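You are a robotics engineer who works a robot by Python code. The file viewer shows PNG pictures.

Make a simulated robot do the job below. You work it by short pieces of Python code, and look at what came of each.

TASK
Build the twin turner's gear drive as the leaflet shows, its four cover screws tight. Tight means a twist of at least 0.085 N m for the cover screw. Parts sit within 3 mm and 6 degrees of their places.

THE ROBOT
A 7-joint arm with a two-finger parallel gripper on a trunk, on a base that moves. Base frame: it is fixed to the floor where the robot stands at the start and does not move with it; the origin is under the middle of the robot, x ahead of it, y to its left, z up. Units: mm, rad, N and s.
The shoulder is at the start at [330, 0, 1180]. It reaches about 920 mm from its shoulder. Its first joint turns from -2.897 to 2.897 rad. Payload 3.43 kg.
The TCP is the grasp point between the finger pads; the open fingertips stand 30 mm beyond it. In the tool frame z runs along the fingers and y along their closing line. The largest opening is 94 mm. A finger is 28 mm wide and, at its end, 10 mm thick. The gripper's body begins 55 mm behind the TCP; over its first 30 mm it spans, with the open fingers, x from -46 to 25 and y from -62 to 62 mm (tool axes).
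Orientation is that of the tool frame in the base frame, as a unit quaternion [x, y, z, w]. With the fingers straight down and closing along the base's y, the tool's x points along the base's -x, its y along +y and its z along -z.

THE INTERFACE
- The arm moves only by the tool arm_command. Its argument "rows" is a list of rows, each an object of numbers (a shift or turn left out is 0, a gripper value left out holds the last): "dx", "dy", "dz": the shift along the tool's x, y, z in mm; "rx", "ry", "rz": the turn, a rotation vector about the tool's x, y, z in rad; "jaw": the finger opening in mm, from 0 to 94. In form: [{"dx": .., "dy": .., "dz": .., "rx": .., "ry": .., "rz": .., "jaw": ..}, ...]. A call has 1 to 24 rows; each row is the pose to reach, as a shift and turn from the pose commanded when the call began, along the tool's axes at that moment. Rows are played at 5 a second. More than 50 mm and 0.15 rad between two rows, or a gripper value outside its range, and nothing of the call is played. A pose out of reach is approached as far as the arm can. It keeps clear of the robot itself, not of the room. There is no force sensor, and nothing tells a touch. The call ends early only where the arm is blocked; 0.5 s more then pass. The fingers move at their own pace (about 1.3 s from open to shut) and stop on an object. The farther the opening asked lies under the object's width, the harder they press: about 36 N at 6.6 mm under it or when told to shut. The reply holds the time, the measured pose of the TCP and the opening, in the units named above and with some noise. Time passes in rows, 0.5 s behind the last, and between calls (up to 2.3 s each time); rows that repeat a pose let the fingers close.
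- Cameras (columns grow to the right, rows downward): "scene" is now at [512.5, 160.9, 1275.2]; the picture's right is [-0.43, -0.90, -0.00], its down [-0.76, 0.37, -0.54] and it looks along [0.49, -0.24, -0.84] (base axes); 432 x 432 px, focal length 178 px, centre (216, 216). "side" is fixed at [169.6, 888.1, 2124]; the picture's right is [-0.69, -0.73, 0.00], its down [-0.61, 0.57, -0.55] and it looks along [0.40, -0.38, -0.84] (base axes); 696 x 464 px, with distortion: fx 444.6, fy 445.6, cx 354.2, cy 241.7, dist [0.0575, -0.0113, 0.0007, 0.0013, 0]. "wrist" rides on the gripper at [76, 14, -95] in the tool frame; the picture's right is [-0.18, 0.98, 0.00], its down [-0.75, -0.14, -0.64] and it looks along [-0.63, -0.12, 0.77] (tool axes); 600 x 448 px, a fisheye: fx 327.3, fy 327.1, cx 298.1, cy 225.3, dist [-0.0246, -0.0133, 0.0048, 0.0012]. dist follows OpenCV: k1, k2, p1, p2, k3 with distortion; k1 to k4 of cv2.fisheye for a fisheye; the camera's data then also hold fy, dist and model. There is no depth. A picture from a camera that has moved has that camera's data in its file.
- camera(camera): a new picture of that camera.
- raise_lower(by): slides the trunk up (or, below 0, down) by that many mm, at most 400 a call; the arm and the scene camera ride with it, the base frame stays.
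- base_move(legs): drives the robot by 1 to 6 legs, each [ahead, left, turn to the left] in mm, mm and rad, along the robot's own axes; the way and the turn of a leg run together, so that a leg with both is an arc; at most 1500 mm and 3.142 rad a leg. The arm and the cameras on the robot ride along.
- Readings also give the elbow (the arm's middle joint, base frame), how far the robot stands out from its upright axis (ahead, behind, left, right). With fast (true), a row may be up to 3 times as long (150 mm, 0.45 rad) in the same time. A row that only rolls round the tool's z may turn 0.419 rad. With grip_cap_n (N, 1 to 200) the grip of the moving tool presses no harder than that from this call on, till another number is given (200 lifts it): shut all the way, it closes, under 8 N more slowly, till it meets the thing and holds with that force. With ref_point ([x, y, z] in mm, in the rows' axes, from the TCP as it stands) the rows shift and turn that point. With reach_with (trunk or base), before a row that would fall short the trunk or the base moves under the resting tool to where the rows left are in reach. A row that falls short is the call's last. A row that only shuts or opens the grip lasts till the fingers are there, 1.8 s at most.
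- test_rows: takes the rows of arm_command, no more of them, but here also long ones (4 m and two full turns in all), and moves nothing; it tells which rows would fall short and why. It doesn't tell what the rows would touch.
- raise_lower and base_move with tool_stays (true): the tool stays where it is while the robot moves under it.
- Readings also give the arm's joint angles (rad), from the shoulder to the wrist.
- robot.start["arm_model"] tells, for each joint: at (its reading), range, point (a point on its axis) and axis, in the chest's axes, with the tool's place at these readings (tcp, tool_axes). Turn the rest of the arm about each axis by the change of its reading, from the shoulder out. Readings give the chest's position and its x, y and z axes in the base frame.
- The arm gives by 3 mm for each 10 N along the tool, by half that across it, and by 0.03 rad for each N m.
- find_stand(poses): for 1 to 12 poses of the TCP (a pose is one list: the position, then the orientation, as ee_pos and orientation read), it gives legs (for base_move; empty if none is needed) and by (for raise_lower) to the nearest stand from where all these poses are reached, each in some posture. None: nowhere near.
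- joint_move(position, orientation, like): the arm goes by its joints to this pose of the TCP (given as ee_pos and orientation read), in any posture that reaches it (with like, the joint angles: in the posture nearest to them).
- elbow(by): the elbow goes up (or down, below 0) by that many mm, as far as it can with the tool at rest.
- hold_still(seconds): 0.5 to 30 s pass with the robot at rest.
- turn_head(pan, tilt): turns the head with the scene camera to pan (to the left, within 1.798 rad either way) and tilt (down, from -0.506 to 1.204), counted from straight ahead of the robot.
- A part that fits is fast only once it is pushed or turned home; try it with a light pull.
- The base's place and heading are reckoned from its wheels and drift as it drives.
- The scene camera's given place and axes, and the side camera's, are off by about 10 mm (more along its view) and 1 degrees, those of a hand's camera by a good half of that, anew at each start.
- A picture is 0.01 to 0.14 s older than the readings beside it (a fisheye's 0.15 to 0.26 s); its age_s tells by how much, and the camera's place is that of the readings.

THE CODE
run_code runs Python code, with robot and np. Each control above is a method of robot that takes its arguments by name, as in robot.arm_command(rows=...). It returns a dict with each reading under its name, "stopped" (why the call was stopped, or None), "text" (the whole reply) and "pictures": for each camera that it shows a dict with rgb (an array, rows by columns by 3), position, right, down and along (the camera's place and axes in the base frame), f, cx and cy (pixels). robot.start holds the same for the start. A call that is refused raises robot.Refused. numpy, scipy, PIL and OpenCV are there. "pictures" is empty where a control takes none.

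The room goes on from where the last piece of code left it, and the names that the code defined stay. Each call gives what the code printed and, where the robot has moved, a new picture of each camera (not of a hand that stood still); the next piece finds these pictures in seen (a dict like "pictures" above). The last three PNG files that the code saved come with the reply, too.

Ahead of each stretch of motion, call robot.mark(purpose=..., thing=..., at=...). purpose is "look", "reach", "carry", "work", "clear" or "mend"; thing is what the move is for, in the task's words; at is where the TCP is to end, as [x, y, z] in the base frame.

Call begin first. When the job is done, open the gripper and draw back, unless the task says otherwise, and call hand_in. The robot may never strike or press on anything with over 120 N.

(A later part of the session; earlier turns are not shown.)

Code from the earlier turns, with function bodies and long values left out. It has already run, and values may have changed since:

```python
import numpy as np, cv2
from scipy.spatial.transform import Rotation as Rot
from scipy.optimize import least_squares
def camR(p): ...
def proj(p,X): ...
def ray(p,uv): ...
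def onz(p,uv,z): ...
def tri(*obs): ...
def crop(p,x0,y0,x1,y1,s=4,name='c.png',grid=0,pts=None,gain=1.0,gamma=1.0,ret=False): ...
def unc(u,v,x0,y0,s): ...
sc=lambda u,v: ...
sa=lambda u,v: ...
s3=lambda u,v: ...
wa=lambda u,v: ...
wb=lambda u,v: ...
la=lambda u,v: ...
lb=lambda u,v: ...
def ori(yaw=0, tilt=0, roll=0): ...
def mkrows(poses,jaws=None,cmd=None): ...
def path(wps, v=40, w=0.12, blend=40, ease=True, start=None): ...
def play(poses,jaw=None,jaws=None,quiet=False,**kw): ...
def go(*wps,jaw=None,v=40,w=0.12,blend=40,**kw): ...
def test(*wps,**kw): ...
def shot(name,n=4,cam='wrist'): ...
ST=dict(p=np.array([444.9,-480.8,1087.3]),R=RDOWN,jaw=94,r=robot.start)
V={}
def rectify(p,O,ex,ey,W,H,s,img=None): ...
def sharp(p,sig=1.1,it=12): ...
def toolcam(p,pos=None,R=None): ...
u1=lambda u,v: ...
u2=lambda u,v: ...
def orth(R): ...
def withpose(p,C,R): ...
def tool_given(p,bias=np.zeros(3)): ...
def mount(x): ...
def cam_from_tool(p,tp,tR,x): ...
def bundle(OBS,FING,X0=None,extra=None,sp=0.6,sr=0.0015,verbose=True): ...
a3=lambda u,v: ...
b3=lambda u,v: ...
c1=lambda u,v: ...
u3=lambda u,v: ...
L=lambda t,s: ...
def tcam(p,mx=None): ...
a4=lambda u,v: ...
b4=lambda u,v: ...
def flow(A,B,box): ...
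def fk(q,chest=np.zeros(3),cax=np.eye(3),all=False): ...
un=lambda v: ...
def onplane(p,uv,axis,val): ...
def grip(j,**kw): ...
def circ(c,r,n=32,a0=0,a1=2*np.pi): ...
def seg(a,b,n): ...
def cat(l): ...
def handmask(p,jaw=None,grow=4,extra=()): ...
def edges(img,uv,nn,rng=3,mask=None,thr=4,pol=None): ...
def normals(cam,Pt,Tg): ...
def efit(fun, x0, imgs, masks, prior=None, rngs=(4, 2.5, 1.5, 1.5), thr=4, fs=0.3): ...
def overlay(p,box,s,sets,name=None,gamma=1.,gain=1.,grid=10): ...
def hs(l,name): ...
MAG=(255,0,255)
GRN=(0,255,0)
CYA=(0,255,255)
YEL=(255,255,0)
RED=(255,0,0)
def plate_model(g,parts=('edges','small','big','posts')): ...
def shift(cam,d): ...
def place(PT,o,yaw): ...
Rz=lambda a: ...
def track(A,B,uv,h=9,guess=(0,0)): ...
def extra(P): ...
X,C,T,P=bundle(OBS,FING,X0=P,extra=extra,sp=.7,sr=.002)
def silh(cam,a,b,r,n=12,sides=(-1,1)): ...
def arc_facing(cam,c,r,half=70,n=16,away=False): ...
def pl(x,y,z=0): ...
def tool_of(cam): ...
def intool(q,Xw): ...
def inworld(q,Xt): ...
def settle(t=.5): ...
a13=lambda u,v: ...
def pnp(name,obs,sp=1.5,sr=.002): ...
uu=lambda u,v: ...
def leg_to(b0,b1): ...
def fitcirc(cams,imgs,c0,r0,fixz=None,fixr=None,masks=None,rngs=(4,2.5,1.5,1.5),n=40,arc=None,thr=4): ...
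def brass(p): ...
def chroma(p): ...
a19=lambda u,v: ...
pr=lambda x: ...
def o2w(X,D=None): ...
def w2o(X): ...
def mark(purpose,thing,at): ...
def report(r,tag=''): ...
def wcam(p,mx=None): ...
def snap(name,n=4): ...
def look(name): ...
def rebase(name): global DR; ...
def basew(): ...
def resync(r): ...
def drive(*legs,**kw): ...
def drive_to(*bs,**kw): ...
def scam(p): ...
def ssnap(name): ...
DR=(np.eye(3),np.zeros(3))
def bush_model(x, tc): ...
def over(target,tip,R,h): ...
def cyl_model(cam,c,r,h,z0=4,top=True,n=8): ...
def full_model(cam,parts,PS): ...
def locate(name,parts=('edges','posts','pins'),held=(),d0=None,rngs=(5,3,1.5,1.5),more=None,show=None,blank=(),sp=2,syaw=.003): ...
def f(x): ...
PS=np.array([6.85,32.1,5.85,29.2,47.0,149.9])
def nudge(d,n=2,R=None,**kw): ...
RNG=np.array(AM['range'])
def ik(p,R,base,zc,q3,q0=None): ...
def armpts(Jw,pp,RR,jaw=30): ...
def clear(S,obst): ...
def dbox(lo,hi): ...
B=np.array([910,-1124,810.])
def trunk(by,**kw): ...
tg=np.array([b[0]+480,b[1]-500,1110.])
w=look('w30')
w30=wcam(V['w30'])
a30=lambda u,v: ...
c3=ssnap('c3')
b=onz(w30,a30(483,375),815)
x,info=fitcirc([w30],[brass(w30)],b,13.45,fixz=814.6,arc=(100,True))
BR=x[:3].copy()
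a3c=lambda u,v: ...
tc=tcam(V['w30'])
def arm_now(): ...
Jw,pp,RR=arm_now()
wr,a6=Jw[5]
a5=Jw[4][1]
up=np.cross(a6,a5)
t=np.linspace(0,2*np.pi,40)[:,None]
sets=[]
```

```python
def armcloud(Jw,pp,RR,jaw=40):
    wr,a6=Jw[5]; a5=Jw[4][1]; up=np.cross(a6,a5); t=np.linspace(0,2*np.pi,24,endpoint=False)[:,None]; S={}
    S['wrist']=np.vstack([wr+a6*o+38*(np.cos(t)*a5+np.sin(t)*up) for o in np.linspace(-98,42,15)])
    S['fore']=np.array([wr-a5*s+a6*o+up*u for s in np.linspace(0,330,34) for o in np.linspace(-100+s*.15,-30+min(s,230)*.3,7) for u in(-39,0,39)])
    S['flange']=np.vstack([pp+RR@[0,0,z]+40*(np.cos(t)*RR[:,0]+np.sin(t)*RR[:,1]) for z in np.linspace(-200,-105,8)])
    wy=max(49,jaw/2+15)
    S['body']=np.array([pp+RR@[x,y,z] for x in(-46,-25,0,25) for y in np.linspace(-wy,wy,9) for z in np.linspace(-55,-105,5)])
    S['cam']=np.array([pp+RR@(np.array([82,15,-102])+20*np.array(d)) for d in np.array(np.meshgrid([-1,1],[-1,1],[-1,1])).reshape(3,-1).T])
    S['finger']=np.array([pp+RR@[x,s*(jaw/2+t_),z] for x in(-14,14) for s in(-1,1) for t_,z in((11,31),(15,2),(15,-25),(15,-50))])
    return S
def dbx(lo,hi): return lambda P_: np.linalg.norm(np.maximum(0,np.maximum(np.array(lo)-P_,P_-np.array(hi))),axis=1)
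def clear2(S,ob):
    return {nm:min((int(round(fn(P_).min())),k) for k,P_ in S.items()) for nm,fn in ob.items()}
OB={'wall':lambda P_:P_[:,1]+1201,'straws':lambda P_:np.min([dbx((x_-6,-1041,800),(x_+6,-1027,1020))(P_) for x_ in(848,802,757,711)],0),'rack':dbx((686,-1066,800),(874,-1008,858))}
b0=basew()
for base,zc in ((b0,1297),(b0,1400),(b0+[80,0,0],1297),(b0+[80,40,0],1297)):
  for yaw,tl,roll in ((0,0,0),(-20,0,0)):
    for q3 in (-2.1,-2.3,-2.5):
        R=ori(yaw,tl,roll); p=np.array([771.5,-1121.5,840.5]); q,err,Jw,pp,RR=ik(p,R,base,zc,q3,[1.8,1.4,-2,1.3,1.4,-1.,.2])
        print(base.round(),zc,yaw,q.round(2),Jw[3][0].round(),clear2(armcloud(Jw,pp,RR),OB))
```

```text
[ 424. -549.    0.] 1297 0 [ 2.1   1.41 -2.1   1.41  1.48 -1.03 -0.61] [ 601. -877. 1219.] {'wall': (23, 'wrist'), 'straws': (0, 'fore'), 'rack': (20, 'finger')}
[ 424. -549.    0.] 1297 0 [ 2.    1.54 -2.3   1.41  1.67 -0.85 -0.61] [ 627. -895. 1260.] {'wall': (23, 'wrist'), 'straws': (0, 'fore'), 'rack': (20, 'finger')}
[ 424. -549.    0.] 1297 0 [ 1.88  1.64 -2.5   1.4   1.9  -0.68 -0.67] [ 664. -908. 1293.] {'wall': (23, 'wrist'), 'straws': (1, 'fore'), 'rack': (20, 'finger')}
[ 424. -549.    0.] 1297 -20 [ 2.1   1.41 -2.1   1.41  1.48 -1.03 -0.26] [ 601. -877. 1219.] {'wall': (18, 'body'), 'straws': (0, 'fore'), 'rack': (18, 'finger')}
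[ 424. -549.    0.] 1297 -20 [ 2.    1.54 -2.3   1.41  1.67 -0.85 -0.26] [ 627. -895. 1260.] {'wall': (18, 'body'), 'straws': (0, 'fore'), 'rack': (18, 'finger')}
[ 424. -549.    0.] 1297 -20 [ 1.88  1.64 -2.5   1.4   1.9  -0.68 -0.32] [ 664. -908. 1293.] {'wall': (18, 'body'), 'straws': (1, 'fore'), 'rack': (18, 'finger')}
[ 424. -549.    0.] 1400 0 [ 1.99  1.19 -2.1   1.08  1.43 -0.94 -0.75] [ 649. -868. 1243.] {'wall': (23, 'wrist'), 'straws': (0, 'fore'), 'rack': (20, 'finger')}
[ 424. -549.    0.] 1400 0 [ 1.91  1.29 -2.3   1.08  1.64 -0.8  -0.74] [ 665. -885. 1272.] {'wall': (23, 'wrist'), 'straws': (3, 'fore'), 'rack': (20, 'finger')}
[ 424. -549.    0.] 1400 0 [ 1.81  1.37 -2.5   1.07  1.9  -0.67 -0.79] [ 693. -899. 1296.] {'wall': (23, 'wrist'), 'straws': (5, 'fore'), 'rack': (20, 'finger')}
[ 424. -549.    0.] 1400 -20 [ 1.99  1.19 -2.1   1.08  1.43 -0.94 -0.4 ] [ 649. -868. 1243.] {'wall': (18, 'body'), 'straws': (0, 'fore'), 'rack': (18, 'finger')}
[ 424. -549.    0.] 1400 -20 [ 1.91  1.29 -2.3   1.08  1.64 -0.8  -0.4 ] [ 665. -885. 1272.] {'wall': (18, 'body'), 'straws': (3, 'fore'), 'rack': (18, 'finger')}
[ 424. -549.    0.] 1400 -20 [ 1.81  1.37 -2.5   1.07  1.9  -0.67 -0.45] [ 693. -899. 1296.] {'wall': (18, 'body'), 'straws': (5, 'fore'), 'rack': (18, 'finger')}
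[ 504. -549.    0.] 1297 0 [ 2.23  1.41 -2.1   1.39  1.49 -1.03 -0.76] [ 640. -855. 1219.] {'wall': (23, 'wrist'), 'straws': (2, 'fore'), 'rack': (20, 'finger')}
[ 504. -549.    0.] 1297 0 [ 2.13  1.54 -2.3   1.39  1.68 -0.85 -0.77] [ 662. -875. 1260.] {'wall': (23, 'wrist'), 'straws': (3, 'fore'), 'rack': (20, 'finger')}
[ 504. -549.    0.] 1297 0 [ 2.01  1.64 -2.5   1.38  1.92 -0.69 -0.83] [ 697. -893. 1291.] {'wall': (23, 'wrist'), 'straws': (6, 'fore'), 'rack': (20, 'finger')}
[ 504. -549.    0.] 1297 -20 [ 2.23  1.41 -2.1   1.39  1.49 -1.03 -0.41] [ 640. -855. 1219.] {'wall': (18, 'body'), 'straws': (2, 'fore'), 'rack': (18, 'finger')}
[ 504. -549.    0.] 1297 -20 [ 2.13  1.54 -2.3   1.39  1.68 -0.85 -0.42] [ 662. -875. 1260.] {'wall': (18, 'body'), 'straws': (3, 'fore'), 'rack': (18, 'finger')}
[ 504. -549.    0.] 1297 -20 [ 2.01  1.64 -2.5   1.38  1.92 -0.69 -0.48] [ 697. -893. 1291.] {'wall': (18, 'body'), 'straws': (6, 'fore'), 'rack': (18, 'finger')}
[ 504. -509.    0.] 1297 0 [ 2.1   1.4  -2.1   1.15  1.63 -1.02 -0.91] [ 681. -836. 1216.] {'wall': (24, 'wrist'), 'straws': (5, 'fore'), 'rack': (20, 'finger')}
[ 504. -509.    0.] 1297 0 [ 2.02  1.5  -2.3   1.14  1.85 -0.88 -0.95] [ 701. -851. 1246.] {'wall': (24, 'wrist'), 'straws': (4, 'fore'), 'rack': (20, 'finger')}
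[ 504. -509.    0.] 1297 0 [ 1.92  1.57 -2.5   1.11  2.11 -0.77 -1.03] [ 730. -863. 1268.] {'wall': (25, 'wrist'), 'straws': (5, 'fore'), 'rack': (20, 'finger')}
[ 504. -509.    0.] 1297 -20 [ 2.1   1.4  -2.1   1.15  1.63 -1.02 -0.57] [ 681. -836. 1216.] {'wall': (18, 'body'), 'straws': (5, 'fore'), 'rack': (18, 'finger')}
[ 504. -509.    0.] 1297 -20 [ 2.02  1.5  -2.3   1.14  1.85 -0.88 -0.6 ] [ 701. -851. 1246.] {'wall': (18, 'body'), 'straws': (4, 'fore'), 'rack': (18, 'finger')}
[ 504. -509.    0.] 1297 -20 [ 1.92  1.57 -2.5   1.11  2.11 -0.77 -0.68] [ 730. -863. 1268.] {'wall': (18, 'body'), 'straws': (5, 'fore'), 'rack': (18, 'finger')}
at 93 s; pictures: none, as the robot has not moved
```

```python
def armcloud(Jw,pp,RR,jaw=40):
    wr,a6=Jw[5]; a5=Jw[4][1]; up=np.cross(a6,a5); t=np.linspace(0,2*np.pi,24,endpoint=False)[:,None]; S={}
    S['wrist']=np.vstack([wr+a6*o+38*(np.cos(t)*a5+np.sin(t)*up) for o in np.linspace(-98,42,15)])
    S['fore']=np.array([wr-a5*s+a6*o+up*u for s in np.linspace(0,330,34) for o in np.linspace(-102,-28,7) for u in(-39,0,39)])
    S['elbow']=np.vstack([Jw[3][0]+Jw[3][1]*o+55*(np.cos(t)*a5+np.sin(t)*np.cross(Jw[3][1],a5)) for o in(-65,0,65)])
    S['flange']=np.vstack([pp+RR@[0,0,z]+40*(np.cos(t)*RR[:,0]+np.sin(t)*RR[:,1]) for z in np.linspace(-200,-105,8)])
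    wy=max(49,jaw/2+15)
    S['body']=np.array([pp+RR@[x,y,z] for x in(-46,-25,0,25) for y in np.linspace(-wy,wy,9) for z in np.linspace(-55,-105,5)])
    S['cam']=np.array([pp+RR@(np.array([82,15,-102])+20*np.array(d)) for d in np.array(np.meshgrid([-1,1],[-1,1],[-1,1])).reshape(3,-1).T])
    S['finger']=np.array([pp+RR@[x,s*(jaw/2+t_),z] for x in(-14,14) for s in(-1,1) for t_,z in((11,31),(15,2),(15,-25),(15,-50))])
    return S
out=[]
for db in ((0,0,0),(100,0,0),(180,0,0),(-150,-80,0)):
  for yaw in (-30,-15,0,15,30):
    for tl in (-30,-20,-10,0,15,25,35):
      for q3 in (-2.1,-2.45):
        R=ori(yaw,tl); p=np.array([768.5,-1121.5,813])-R.apply([3+tl*.15,0,27]); q,err,Jw,pp,RR=ik(p,R,b0+db,1297,q3,[1.8,1.4,-2,1.3,1.4,-1.,-.5])
        if err>1 or (q<RNG[:,0]+.05).any() or (q>RNG[:,1]-.05).any(): continue
        cl=clear2(armcloud(Jw,pp,RR),OB); out.append((min(cl['wall'][0],cl['straws'][0]),db,yaw,tl,q3,q.round(2).tolist(),cl))
out.sort(key=lambda a:-a[0])
for db in ((0,0,0),(100,0,0),(180,0,0),(-150,-80,0)):
    for o in [o for o in out if o[1]==db][:5]: print(o)
print([o for o in out if o[3]==0][:3])
```

```text
(30, (0, 0, 0), 0, 25, -2.45, [1.99, 1.59, -2.45, 1.21, 2.64, -0.62, -1.47], {'wall': (30, 'body'), 'straws': (31, 'body'), 'rack': (20, 'finger')})
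(30, (0, 0, 0), 0, 35, -2.1, [2.2, 1.4, -2.1, 1.18, 2.34, -0.79, -1.45], {'wall': (30, 'body'), 'straws': (31, 'body'), 'rack': (14, 'body')})
(18, (0, 0, 0), 0, 25, -2.1, [2.2, 1.42, -2.1, 1.31, 2.01, -0.77, -1.13], {'wall': (27, 'wrist'), 'straws': (18, 'fore'), 'rack': (20, 'finger')})
(16, (0, 0, 0), 0, 15, -2.45, [1.97, 1.62, -2.45, 1.33, 2.26, -0.59, -1.08], {'wall': (26, 'wrist'), 'straws': (16, 'wrist'), 'rack': (20, 'finger')})
(14, (0, 0, 0), 15, 15, -2.45, [1.93, 1.6, -2.45, 1.23, 2.37, -0.7, -1.43], {'wall': (14, 'wrist'), 'straws': (29, 'body'), 'rack': (19, 'finger')})
(30, (100, 0, 0), 0, 15, -2.45, [2.11, 1.6, -2.45, 1.23, 2.36, -0.68, -1.34], {'wall': (30, 'body'), 'straws': (31, 'body'), 'rack': (20, 'finger')})
(30, (100, 0, 0), 0, 25, -2.45, [2.11, 1.56, -2.45, 1.06, 2.7, -0.78, -1.68], {'wall': (30, 'body'), 'straws': (31, 'body'), 'rack': (20, 'finger')})
(30, (100, 0, 0), 0, 35, -2.1, [2.27, 1.38, -2.1, 0.97, 2.45, -0.97, -1.69], {'wall': (30, 'body'), 'straws': (31, 'body'), 'rack': (14, 'body')})
(23, (100, 0, 0), 0, 25, -2.1, [2.29, 1.42, -2.1, 1.16, 2.15, -0.88, -1.4], {'wall': (30, 'body'), 'straws': (23, 'fore'), 'rack': (20, 'finger')})
(18, (100, 0, 0), 15, 15, -2.45, [2.07, 1.58, -2.45, 1.13, 2.42, -0.79, -1.65], {'wall': (18, 'body'), 'straws': (29, 'body'), 'rack': (19, 'finger')})
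(30, (180, 0, 0), 0, 15, -2.45, [2.18, 1.56, -2.45, 1.05, 2.46, -0.8, -1.57], {'wall': (30, 'body'), 'straws': (31, 'body'), 'rack': (20, 'finger')})
(26, (180, 0, 0), 0, 15, -2.1, [2.34, 1.42, -2.1, 1.13, 1.96, -0.95, -1.36], {'wall': (30, 'body'), 'straws': (26, 'fore'), 'rack': (20, 'finger')})
(23, (180, 0, 0), -15, 15, -2.45, [2.22, 1.58, -2.45, 1.16, 2.39, -0.68, -1.25], {'wall': (25, 'body'), 'straws': (23, 'body'), 'rack': (16, 'finger')})
(22, (180, 0, 0), 0, 25, -2.1, [2.31, 1.39, -2.1, 0.93, 2.26, -1.02, -1.64], {'wall': (30, 'body'), 'straws': (22, 'fore'), 'rack': (20, 'finger')})
(18, (180, 0, 0), 15, 15, -2.1, [2.29, 1.41, -2.1, 1.02, 2.02, -1.04, -1.67], {'wall': (18, 'body'), 'straws': (29, 'body'), 'rack': (19, 'finger')})
(30, (-150, -80, 0), 0, 35, -2.45, [1.88, 1.64, -2.45, 1.54, 2.79, -0.28, -1.43], {'wall': (30, 'body'), 'straws': (31, 'body'), 'rack': (14, 'body')})
(12, (-150, -80, 0), -15, 35, -2.45, [2.11, 1.5, -2.45, 1.76, 0.87, -0.13, 0.45], {'wall': (33, 'body'), 'straws': (12, 'body'), 'rack': (13, 'body')})
(1, (-150, -80, 0), -30, -10, -2.45, [1.61, 1.63, -2.45, 1.5, 1.82, -0.87, 0.27], {'wall': (2, 'body'), 'straws': (1, 'fore'), 'rack': (21, 'finger')})
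(1, (-150, -80, 0), 15, 25, -2.45, [1.81, 1.65, -2.45, 1.54, 2.4, -0.43, -1.22], {'wall': (1, 'wrist'), 'straws': (30, 'body'), 'rack': (20, 'finger')})
(0, (-150, -80, 0), -30, -10, -2.1, [1.81, 1.4, -2.1, 1.51, 1.47, -1.21, 0.29], {'wall': (2, 'body'), 'straws': (0, 'fore'), 'rack': (21, 'finger')})
[(7, (100, 0, 0), -15, 0, -2.45, [2.07, 1.61, -2.45, 1.36, 1.87, -0.73, -0.59], {'wall': (19, 'body'), 'straws': (7, 'fore'), 'rack': (19, 'finger')}), (7, (100, 0, 0), 0, 0, -2.45, [2.08, 1.61, -2.45, 1.37, 1.87, -0.73, -0.85], {'wall': (23, 'wrist'), 'straws': (7, 'fore'), 'rack': (20, 'finger')}), (7, (100, 0, 0), 15, 0, -2.45, [2.08, 1.61, -2.45, 1.37, 1.86, -0.73, -1.11], {'wall': (24, 'wrist'), 'straws': (7, 'fore'), 'rack': (17, 'finger')})]
at 93 s; pictures: none, as the robot has not moved
```

```python
Rg=ori(0,25); GP=np.array([7,0,28.]); pg=np.array([768.5,-1121.5,813])-Rg.apply(GP); print(pg)
mark('reach','brass bushing (right)',pg)
wp=[([800,-1095,1095],ori(-40,23)),(pg+[0,0,225],Rg)]
test(*wp,w=.145)
r=go(*wp,w=.145,jaw=40); print(r['elbow'])
print(clear2(armcloud(*arm_now()),OB))
w=snap('w31')
```

```text
[  763.01 -1121.5    841.33]
18 rows
every row is in reach
 t 97.0 ee [  760.45 -1117.85  1068.  ] ee-cmd [-2.56  3.65  1.67] rot [-0.001, 0.001, -0.004] jaw 40.3 q [2.42, 1.58, -1.66, 1.66, 1.88, -1.18, -0.82] 
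[522.4, -818.7, 1300.4]
{'wall': (27, 'wrist'), 'straws': (49, 'finger'), 'rack': (178, 'finger')}
at 97 s; pictures: scene, wrist, side
```

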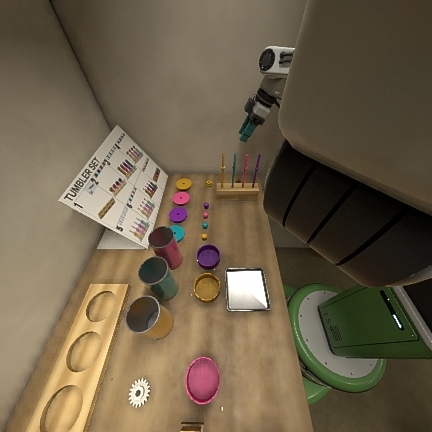

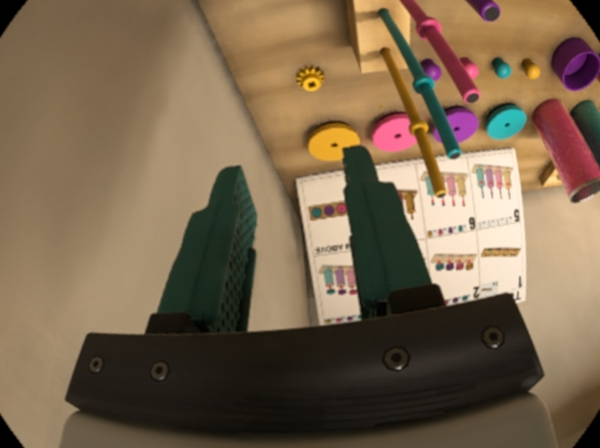

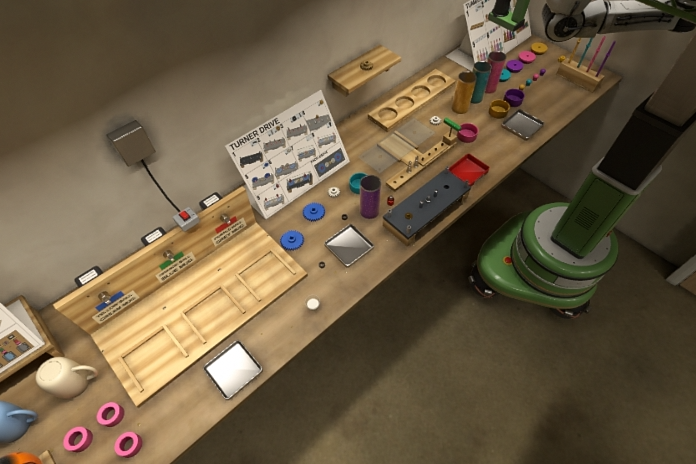

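```python
for dz in (225,45,0):
    for q3 in (-1.8,-2.0,-2.2,-2.4):
        q,err,Jw,pp,RR=ik(pg+[0,0,dz],Rg,basew(),ST['r']['chest position'][2],q3); print(dz,q.round(2),Jw[3][0].round(),clear2(armcloud(Jw,pp,RR),OB))
r=robot.elbow(by=80); ST['r']=r; report(r); print(r['elbow'],clear2(armcloud(*arm_now()),OB))
if r['joint angles'][2]<-1.95 and not r['stopped']:
    r=go((pg+[2,-2.5,45],None),v=30); print(r['elbow'],clear2(armcloud(*arm_now()),OB))
    w=look('w32'); crop(w,220,60,420,220,6,'a.png',grid=10,pts=proj(w,circ(BR,13.45)[0]))
```

```text
225 [ 2.37  1.71 -1.8   1.63  2.05 -1.04 -0.9 ] [ 518. -831. 1345.] {'wall': (24, 'wrist'), 'straws': (51, 'finger'), 'rack': (176, 'finger')}
225 [ 2.29  1.87 -2.    1.59  2.3  -0.89 -1.04] [ 546. -840. 1398.] {'wall': (26, 'wrist'), 'straws': (51, 'finger'), 'rack': (176, 'finger')}
225 [ 2.18  1.99 -2.2   1.55  2.58 -0.8  -1.22] [ 582. -850. 1435.] {'wall': (30, 'body'), 'straws': (51, 'finger'), 'rack': (176, 'finger')}
225 [ 2.06  2.07 -2.4   1.49  2.86 -0.77 -1.42] [ 620. -858. 1458.] {'wall': (30, 'body'), 'straws': (51, 'finger'), 'rack': (176, 'finger')}
45 [ 2.34  1.28 -1.8   1.43  1.67 -1.04 -0.98] [ 539. -828. 1188.] {'wall': (25, 'wrist'), 'straws': (31, 'body'), 'rack': (24, 'finger')}
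45 [ 2.27  1.44 -2.    1.42  1.91 -0.86 -1.03] [ 547. -850. 1239.] {'wall': (25, 'wrist'), 'straws': (31, 'body'), 'rack': (24, 'finger')}
45 [ 2.17  1.58 -2.2   1.39  2.2  -0.71 -1.16] [ 573. -871. 1283.] {'wall': (28, 'wrist'), 'straws': (31, 'body'), 'rack': (24, 'finger')}
45 [ 2.04  1.67 -2.4   1.32  2.57 -0.63 -1.38] [ 610. -890. 1314.] {'wall': (30, 'body'), 'straws': (31, 'body'), 'rack': (24, 'finger')}
0 [ 2.3   1.19 -1.8   1.32  1.64 -1.02 -1.04] [ 556. -827. 1159.] {'wall': (26, 'wrist'), 'straws': (8, 'fore'), 'rack': (20, 'finger')}
0 [ 2.24  1.34 -2.    1.31  1.87 -0.85 -1.09] [ 561. -849. 1204.] {'wall': (26, 'wrist'), 'straws': (15, 'fore'), 'rack': (20, 'finger')}
0 [ 2.15  1.47 -2.2   1.28  2.17 -0.71 -1.21] [ 583. -872. 1244.] {'wall': (29, 'wrist'), 'straws': (24, 'fore'), 'rack': (20, 'finger')}
0 [ 2.02  1.56 -2.4   1.22  2.54 -0.63 -1.42] [ 618. -892. 1273.] {'wall': (30, 'body'), 'straws': (31, 'body'), 'rack': (20, 'finger')}
 t 97.9 ee [  760.65 -1117.95  1067.8 ] ee-cmd [-2.36  3.55  1.47] rot [-0.001, 0.001, -0.006] jaw 40.3 q [2.4, 1.58, -1.72, 1.65, 1.9, -1.12, -0.84] 
[524.4, -822.6, 1319.6] {'wall': (27, 'wrist'), 'straws': (48, 'finger'), 'rack': (177, 'finger')}
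at 98 s; pictures: scene, wrist, side
```

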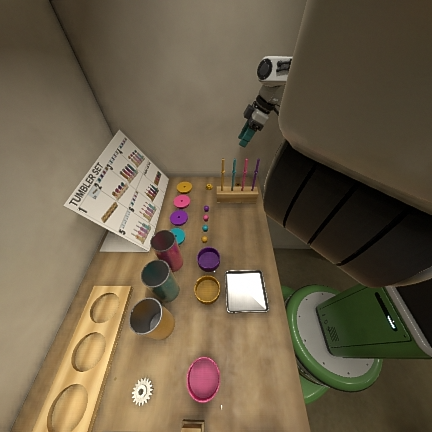

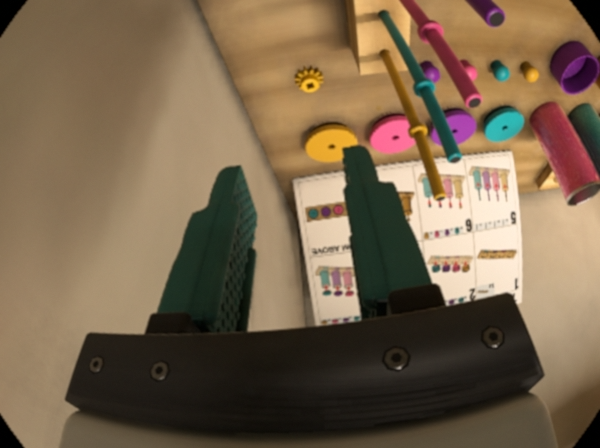

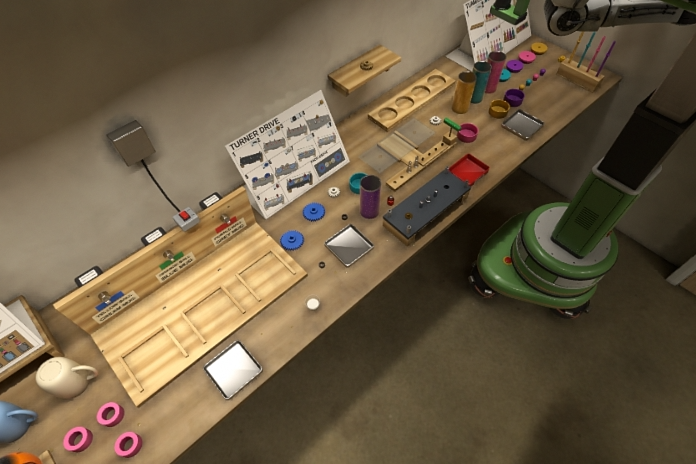

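```python
print(r['text'][-420:])
r=go((pg+[2,-2.5,45],None),v=30); print(r['elbow'],clear2(armcloud(*arm_now()),OB))
w=look('w32'); crop(w,220,60,420,220,6,'a.png',grid=10,pts=proj(w,circ(BR,13.45)[0]))
```

```text
976, 0.001, 0.216]
grip_width: 40.3
joint angles: [2.403, 1.583, -1.716, 1.648, 1.895, -1.117, -0.843]
elbow: [524.4, -822.6, 1319.6]
trunk travel left (down, up): [-498.0, 112.0]
robot x, y, heading: [440.6, -545.3, 0.024]
stands out: [494.0, 450.0, 348.0, 621.0]
chest position: [770.1, -537.9, 1322.1]
chest axes: [[0.9997, 0.0247, 0.0], [-0.0247, 0.9997, 0.0001], [0.0, -0.0001, 1.0]]
head pan, tilt: [-1.548, 0.901]
 t 100.2 ee [  762.09 -1121.58   889.6 ] ee-cmd [-2.93  2.42  3.27] rot [-0.003, 0.001, -0.006] jaw 40.3 q [2.3, 1.31, -1.88, 1.39, 1.74, -0.96, -1.0] 
[566.3, -830.6, 1216.8] {'wall': (25, 'wrist'), 'straws': (32, 'body'), 'rack': (26, 'finger')}
 t 100.7 ee [  762.29 -1121.58   889.7 ] ee-cmd [-2.73  2.42  3.37] rot [-0.003, 0.001, -0.006] jaw 40.3 q [2.3, 1.31, -1.88, 1.39, 1.74, -0.96, -1.0]
at 101 s; pictures: scene, wrist, side, a.png
```

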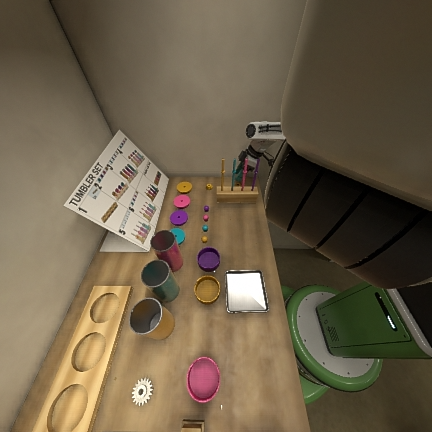

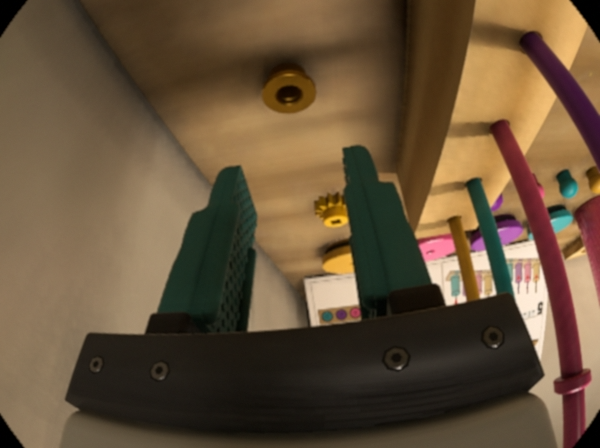

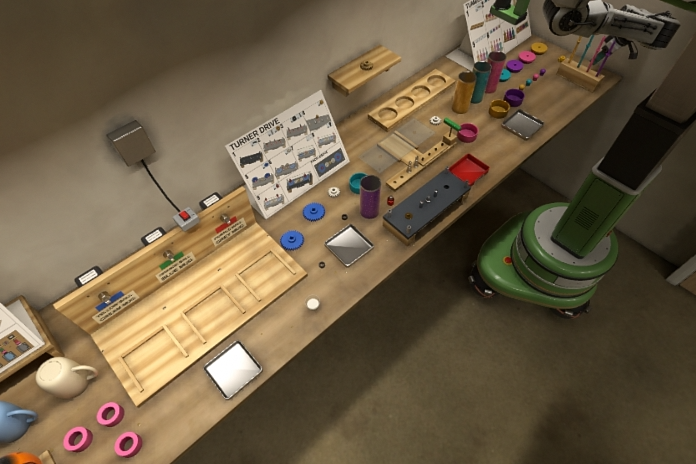

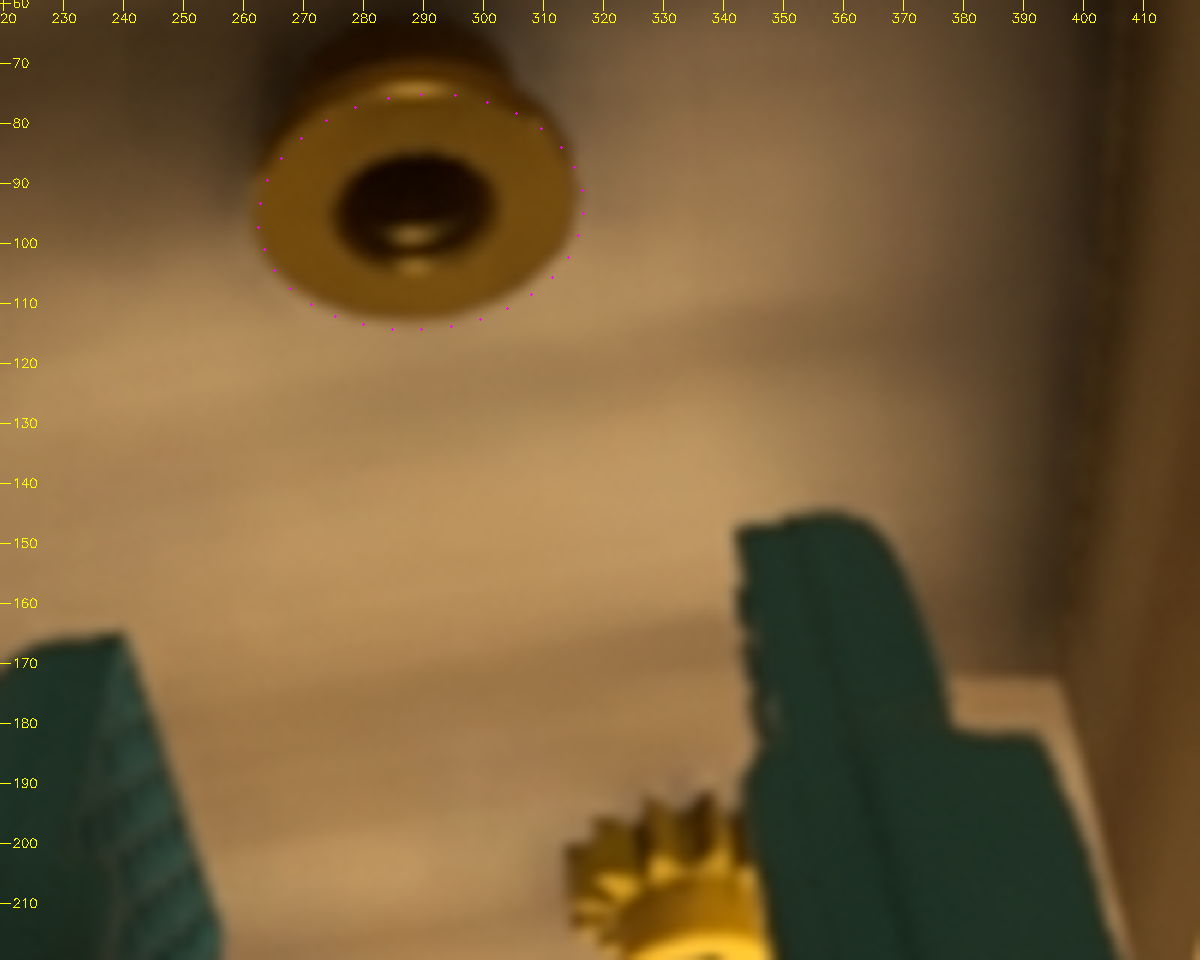

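```python
w32=wcam(V['w32'])
x,info=fitcirc([w32],[chroma(w32)],BR,13.45,fixr=13.45,arc=(100,True)); print('by radius',x,info['med'],info['sd'])
x2,info=fitcirc([w32],[chroma(w32)],BR,13.45,fixz=814.6,arc=(100,True)); print('by height',x2,info['med'])
r=robot.elbow(by=60); ST['r']=r; report(r); print(r['elbow'],r['chest position'],clear2(armcloud(*arm_now()),OB))
q,err,Jw,pp,RR=ik(pg,Rg,basew(),r['chest position'][2],r['joint angles'][2]); print(q.round(2),clear2(armcloud(Jw,pp,RR),OB))
```

```text
by radius [  768.54 -1122.19   812.94    13.45] [0.07] [0.46 0.08 0.45 0.01]
by height [  767.08 -1121.99   814.6     13.27] [0.07]
 t 101.6 ee [  761.98 -1121.88   890.  ] ee-cmd [-3.03  2.12  3.67] rot [-0.003, 0.001, -0.004] jaw 40.3 q [2.2, 1.5, -2.13, 1.37, 2.08, -0.75, -1.11] 
[582.7, -861.2, 1272.8] [769.3, -537.2, 1320.2] {'wall': (27, 'wrist'), 'straws': (32, 'body'), 'rack': (26, 'finger')}
[ 2.16  1.39 -2.13  1.24  2.06 -0.75 -1.18] {'wall': (28, 'wrist'), 'straws': (22, 'fore'), 'rack': (20, 'finger')}
at 102 s; pictures: scene, wrist, side
```

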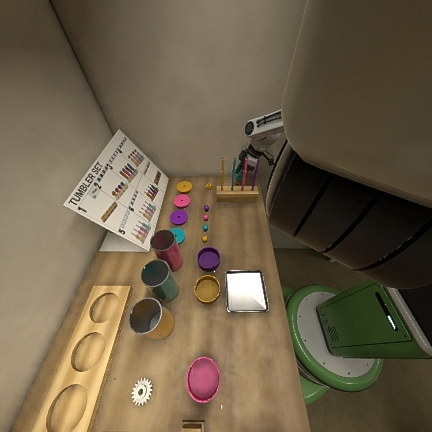

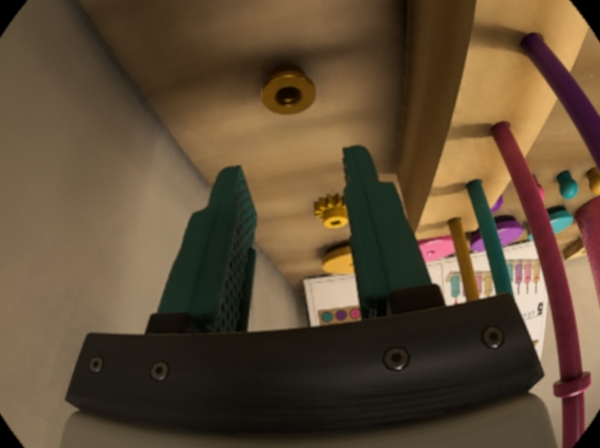

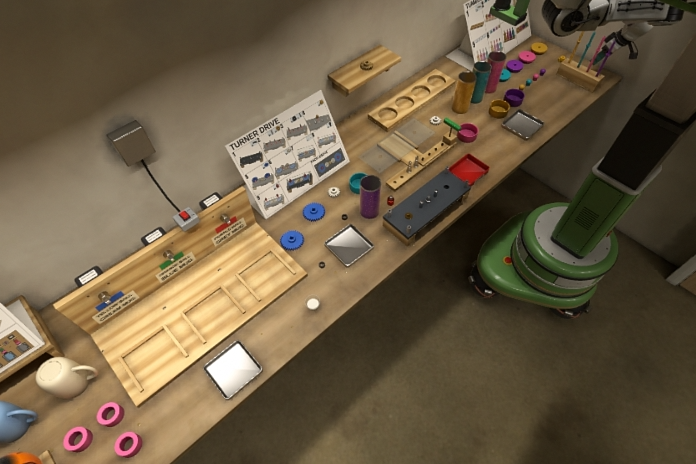

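```python
d=np.array([767.9,-1122.1,812.2])-Rg.apply(GP)-w32['tp']-[0,0,.3]; print(d)
r=go((ST['p']+d,None),v=16); print(clear2(armcloud(*arm_now()),OB))
r=grip(0); w=snap('w33'); crop(w,230,110,370,230,7,'a.png',grid=10,gamma=.7,gain=1.3)
```

```text
[  0.63   0.79 -49.73]
 t 103.3 ee [  762.7  -1120.59   840.  ] ee-cmd [-2.94  2.62  3.39] rot [-0.003, 0.003, -0.006] jaw 40.3 q [2.16, 1.38, -2.13, 1.24, 2.04, -0.74, -1.18] 
{'wall': (30, 'wrist'), 'straws': (21, 'fore'), 'rack': (20, 'finger')}
 t 104.2 ee [  762.6  -1120.89   839.5 ] ee-cmd [-3.05  2.32  2.89] rot [-0.003, 0.003, -0.006] jaw 25.9 q [2.16, 1.38, -2.13, 1.23, 2.04, -0.75, -1.18]
at 104 s; pictures: scene, wrist, side, a.png
```

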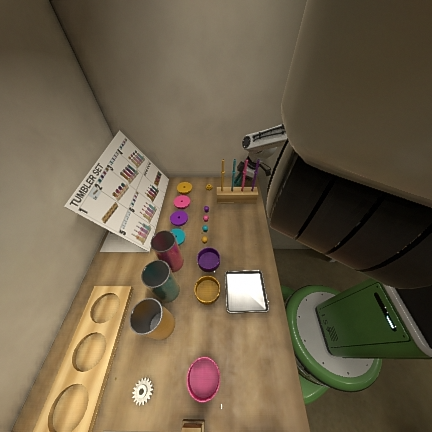

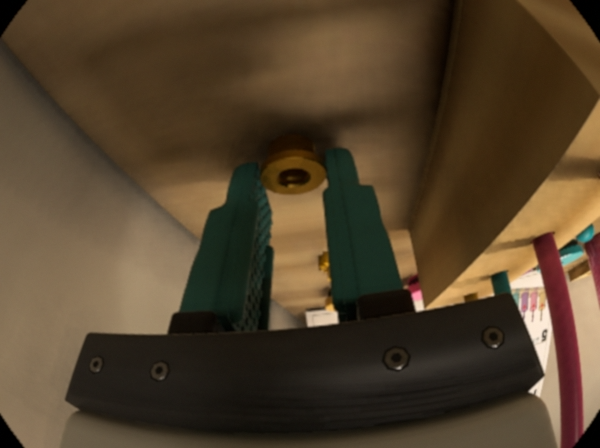

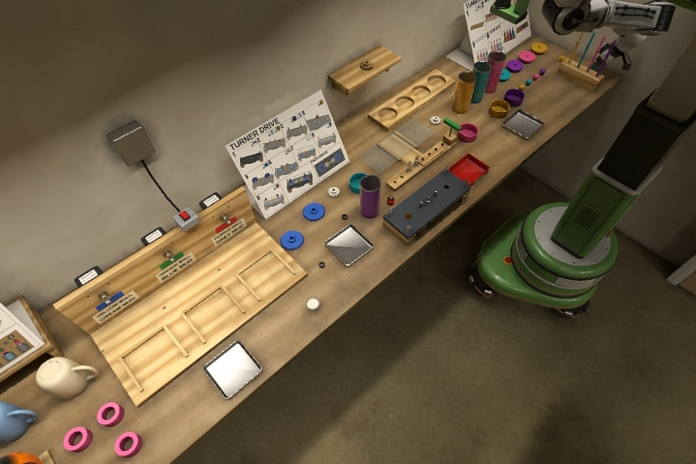

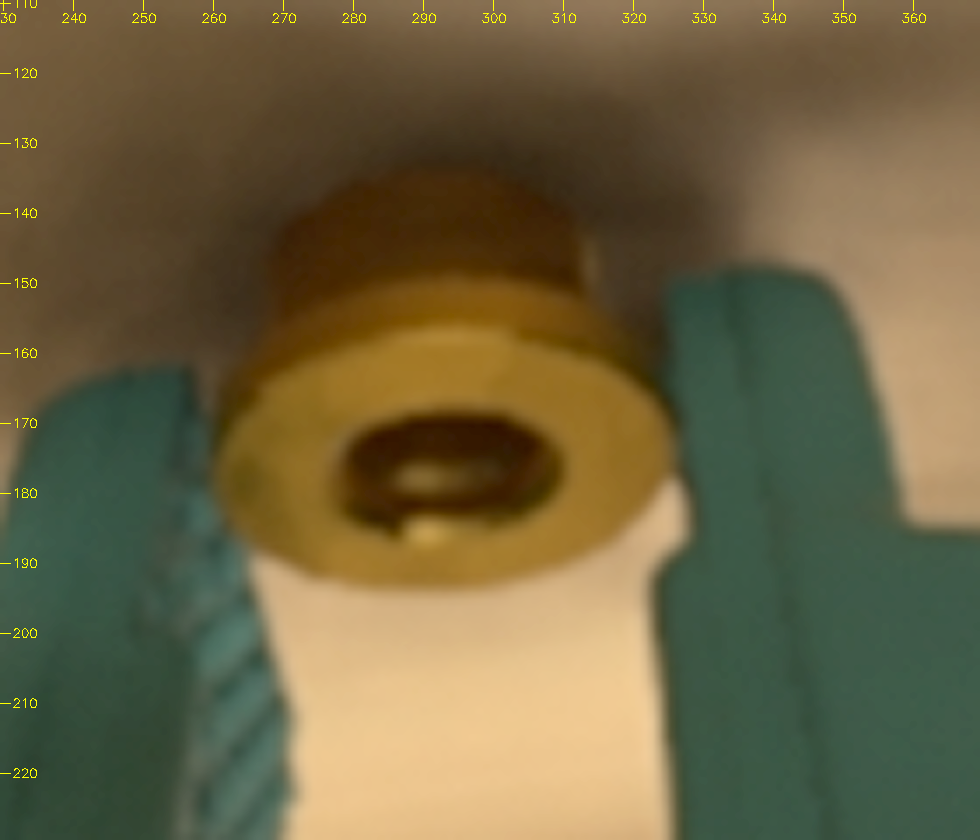

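```python
mark('carry','brass bushing (right)',pl(-4,-100,30))
r=go((ST['p']+[0,0,190],None),(ST['p']+[-5,10,265],None),v=36); assert r['grip_width']>24.5
print(clear2(armcloud(*arm_now()),OB))
r=drive_to((0,-20,0)); assert not r['stopped']
wp=[([580,-380,1090],ori(0,25)),([700,-95,1000],ori(0,25))]; test(*wp,v=46,blend=150)
r=go(*wp,v=46,blend=150)
w=look('w34'); HB=[((-9,24),(-13.5,13.5),(18,44))]
m=full_model(w,('edges','big-1','posts','pins'),PS); overlay(w,(0,0,600,330),2.5,[(proj(w,m[0]),MAG)],'a.png',grid=20)
```

```text
t 106.4 ee [  756.77 -1111.08  1103.9 ] ee-cmd [-3.87  2.13  2.29] rot [-0.003, 0.003, -0.006] jaw 25.9 q [2.34, 1.88, -1.94, 1.65, 2.26, -0.92, -1.0] 
{'wall': (36, 'wrist'), 'straws': (64, 'finger'), 'rack': (213, 'finger')}
 t 111.1 ee [ 340.06 -573.02 1105.4 ] ee-cmd [-4.48  1.56  3.79] rot [-0.001, 0.001, -0.007] jaw 25.9 q [2.35, 1.88, -1.94, 1.65, 2.26, -0.92, -1.0] 
   base [ -0.13 -13.91   0.02]
16 rows
every row is in reach
 t 114.5 ee [ 698.98  -95.78 1001.2 ] ee-cmd [-1.02 -0.78  1.2 ] rot [-0.003, 0.005, -0.002] jaw 25.9 q [1.43, 1.48, -2.18, 2.53, 0.56, -1.19, 1.36] 
 t 115.0 ee [ 698.88  -95.88 1001.2 ] ee-cmd [-1.12 -0.88  1.2 ] rot [-0.001, 0.005, -0.002] jaw 25.9 q [1.43, 1.48, -2.18, 2.53, 0.56, -1.19, 1.36]
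at 115 s; pictures: scene, wrist, side, a.png
```

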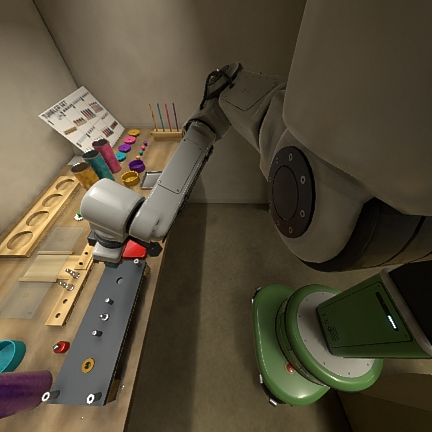

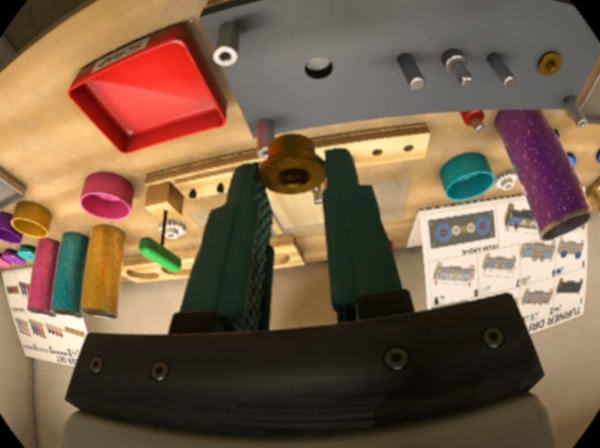

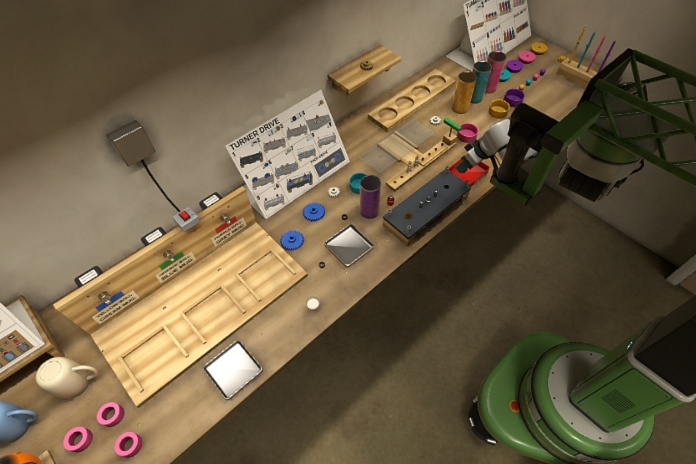

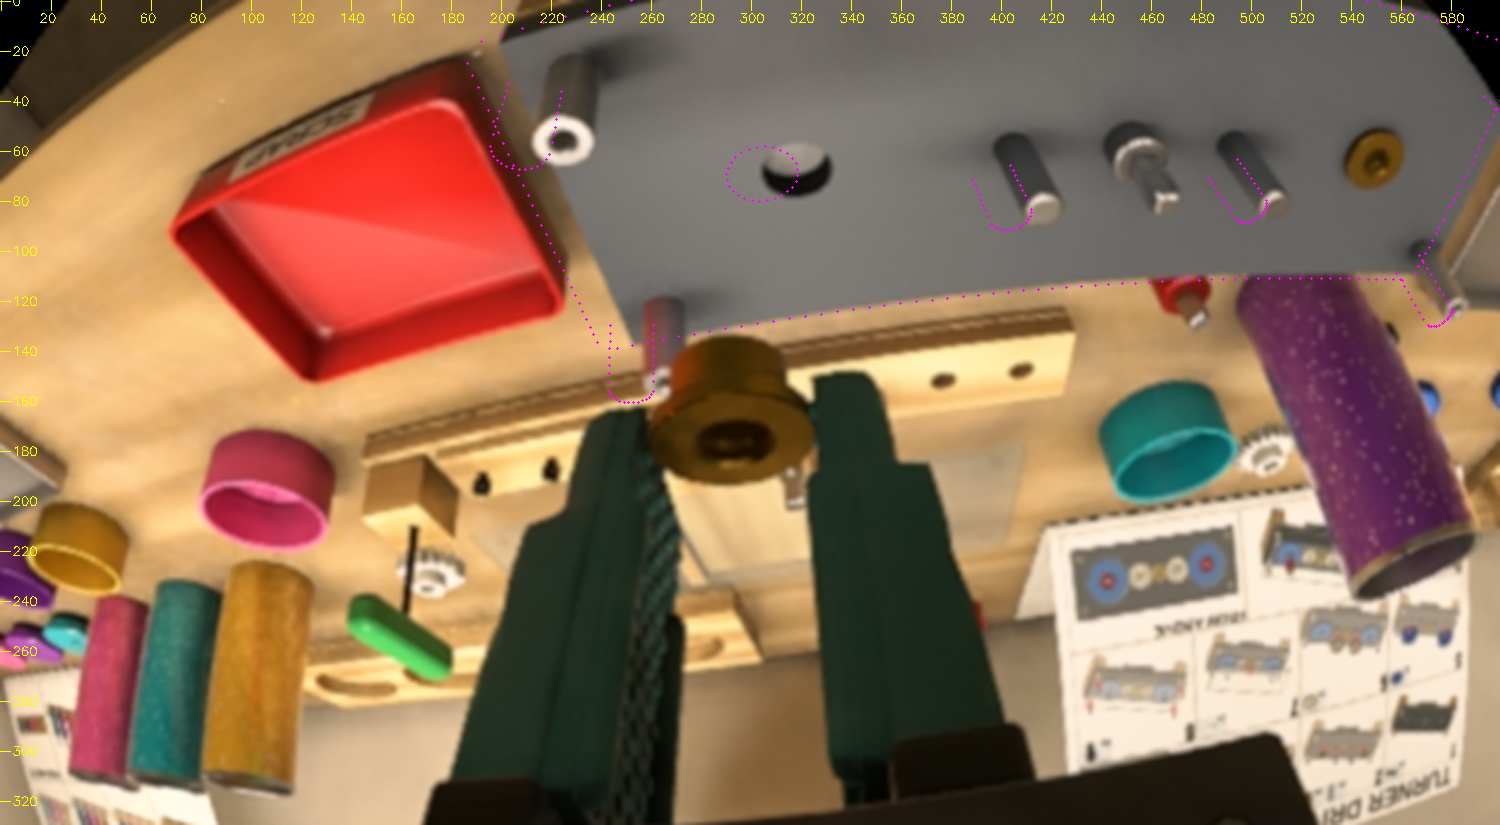

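```python
def pnp(name,obs,sp=1.5,sr=.002,sy=None):
    c=wcam(V[name]); Xs=np.array([P[k] if isinstance(k,str) else k for k,_ in obs]); uv=np.array([u for _,u in obs])
    s=least_squares(lambda d: np.r_[(proj(shift(c,d),Xs)-uv).ravel()/.5,d[:2]/sp,d[2]/1.5,d[3:5]/sr,d[5]/(sy or sr)],np.zeros(6),loss='soft_l1')
    q=shift(c,s.x); q['tp'],q['tR']=tool_of(q); q['d']=s.x; C[name]=q; print(name,'pnp shift',q['tp']-c['tp'],s.x[3:].round(4).tolist(),(s.fun[:-6]*.5).round(1).tolist()); return q
q=pnp('w34',[(pl(0,-100),(318.5,67)),(pl(-47,-150,32.5),(225,56)),(pl(0,-37.5,30),(417,83)),(pl(0,37.5,30),(509,81))],sp=20,sy=.03)
q=locate('w34',parts=('edges','big-1','posts','pins'),held=HB,d0=q['d'],sp=20,syaw=.03); rebase('w34')
tc=tcam(V['w34'])
def bush2(x,tc):
    R=Rot.from_euler('yx',x[3:5]).as_matrix(); c=np.array(x[:3]); r=13.45
    L=[circ((0,0,0),r,40,np.radians(85),np.radians(275)),circ((0,0,x[5]),9.9,24,np.radians(-60),np.radians(75)),circ((0,0,x[6]),r,6,np.radians(-75),np.radians(-50)),circ((0,0,x[6]),r,6,np.radians(65),np.radians(85))]
    Pt,Tg=cat(L); return (tc,Pt@R.T+c,Tg@R.T)
for nm in ('w33','w34'):
  for dz in (-1,0,1):
    xb,info=efit(lambda x:[bush2(x,tc)],[6.4,0,26.6+dz,np.radians(25),0,13.6,2.8],[V[nm]['f32']],[None],prior=lambda x:[(x[2]-26.6-dz)/.01,(x[3]-np.radians(25))/.05,x[4]/.02,(x[5]-13.6)/.3,(x[6]-2.8)/.3],rngs=(4,2,1.5,1.5),thr=6); print(nm,xb[:3],np.degrees(xb[3:5]),xb[5:],info['n'],info['med'],info['sd'][3]*57)
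m=bush2(xb,tc); hs([overlay(V[k],(252,125,335,205),9,[(proj(tc,m[1]),GRN)],gamma=.6,gain=1.3) for k in('w33','w34')],'a.png')
```

```text
w34 pnp shift [-2.52 -9.13  2.56] [0.0002, -0.0006, -0.0189] [-0.0, 0.3, -0.0, -0.3, -0.1, 0.4, 0.2, -0.2]
w34 located: shift [-2.56 -8.95  1.24] [-0.0014, -0.0048, -0.0154] n [210] med [0.19] sd [0.18 0.18 0.23] tool-cmd [ -3.89 -10.63   1.39]
rebased by -0.0154 base in world [ -0.62 -12.05   0.  ]
w33 [ 5.91 -0.32 25.6 ] [24.06 -0.28] [13.6   2.71] [41] [0.16] 0.6827168381753657
w33 [ 5.18 -0.55 26.6 ] [24.24 -0.55] [13.6   2.83] [42] [0.13] 0.6193154902551242
w33 [ 4.37 -0.66 27.6 ] [24.79 -0.31] [13.6   2.85] [43] [0.18] 0.6751835935499771
w34 [ 6.3  -0.44 25.6 ] [23.51 -0.95] [14.11  2.85] [73] [0.18] 0.5745666945878849
w34 [ 5.68 -0.51 26.6 ] [23.28 -0.64] [14.37  2.94] [73] [0.18] 0.6022000304149817
w34 [ 5.12 -0.58 27.6 ] [22.87 -0.13] [14.58  2.99] [72] [0.19] 0.6407510963459736
at 115 s; pictures: a.png
```

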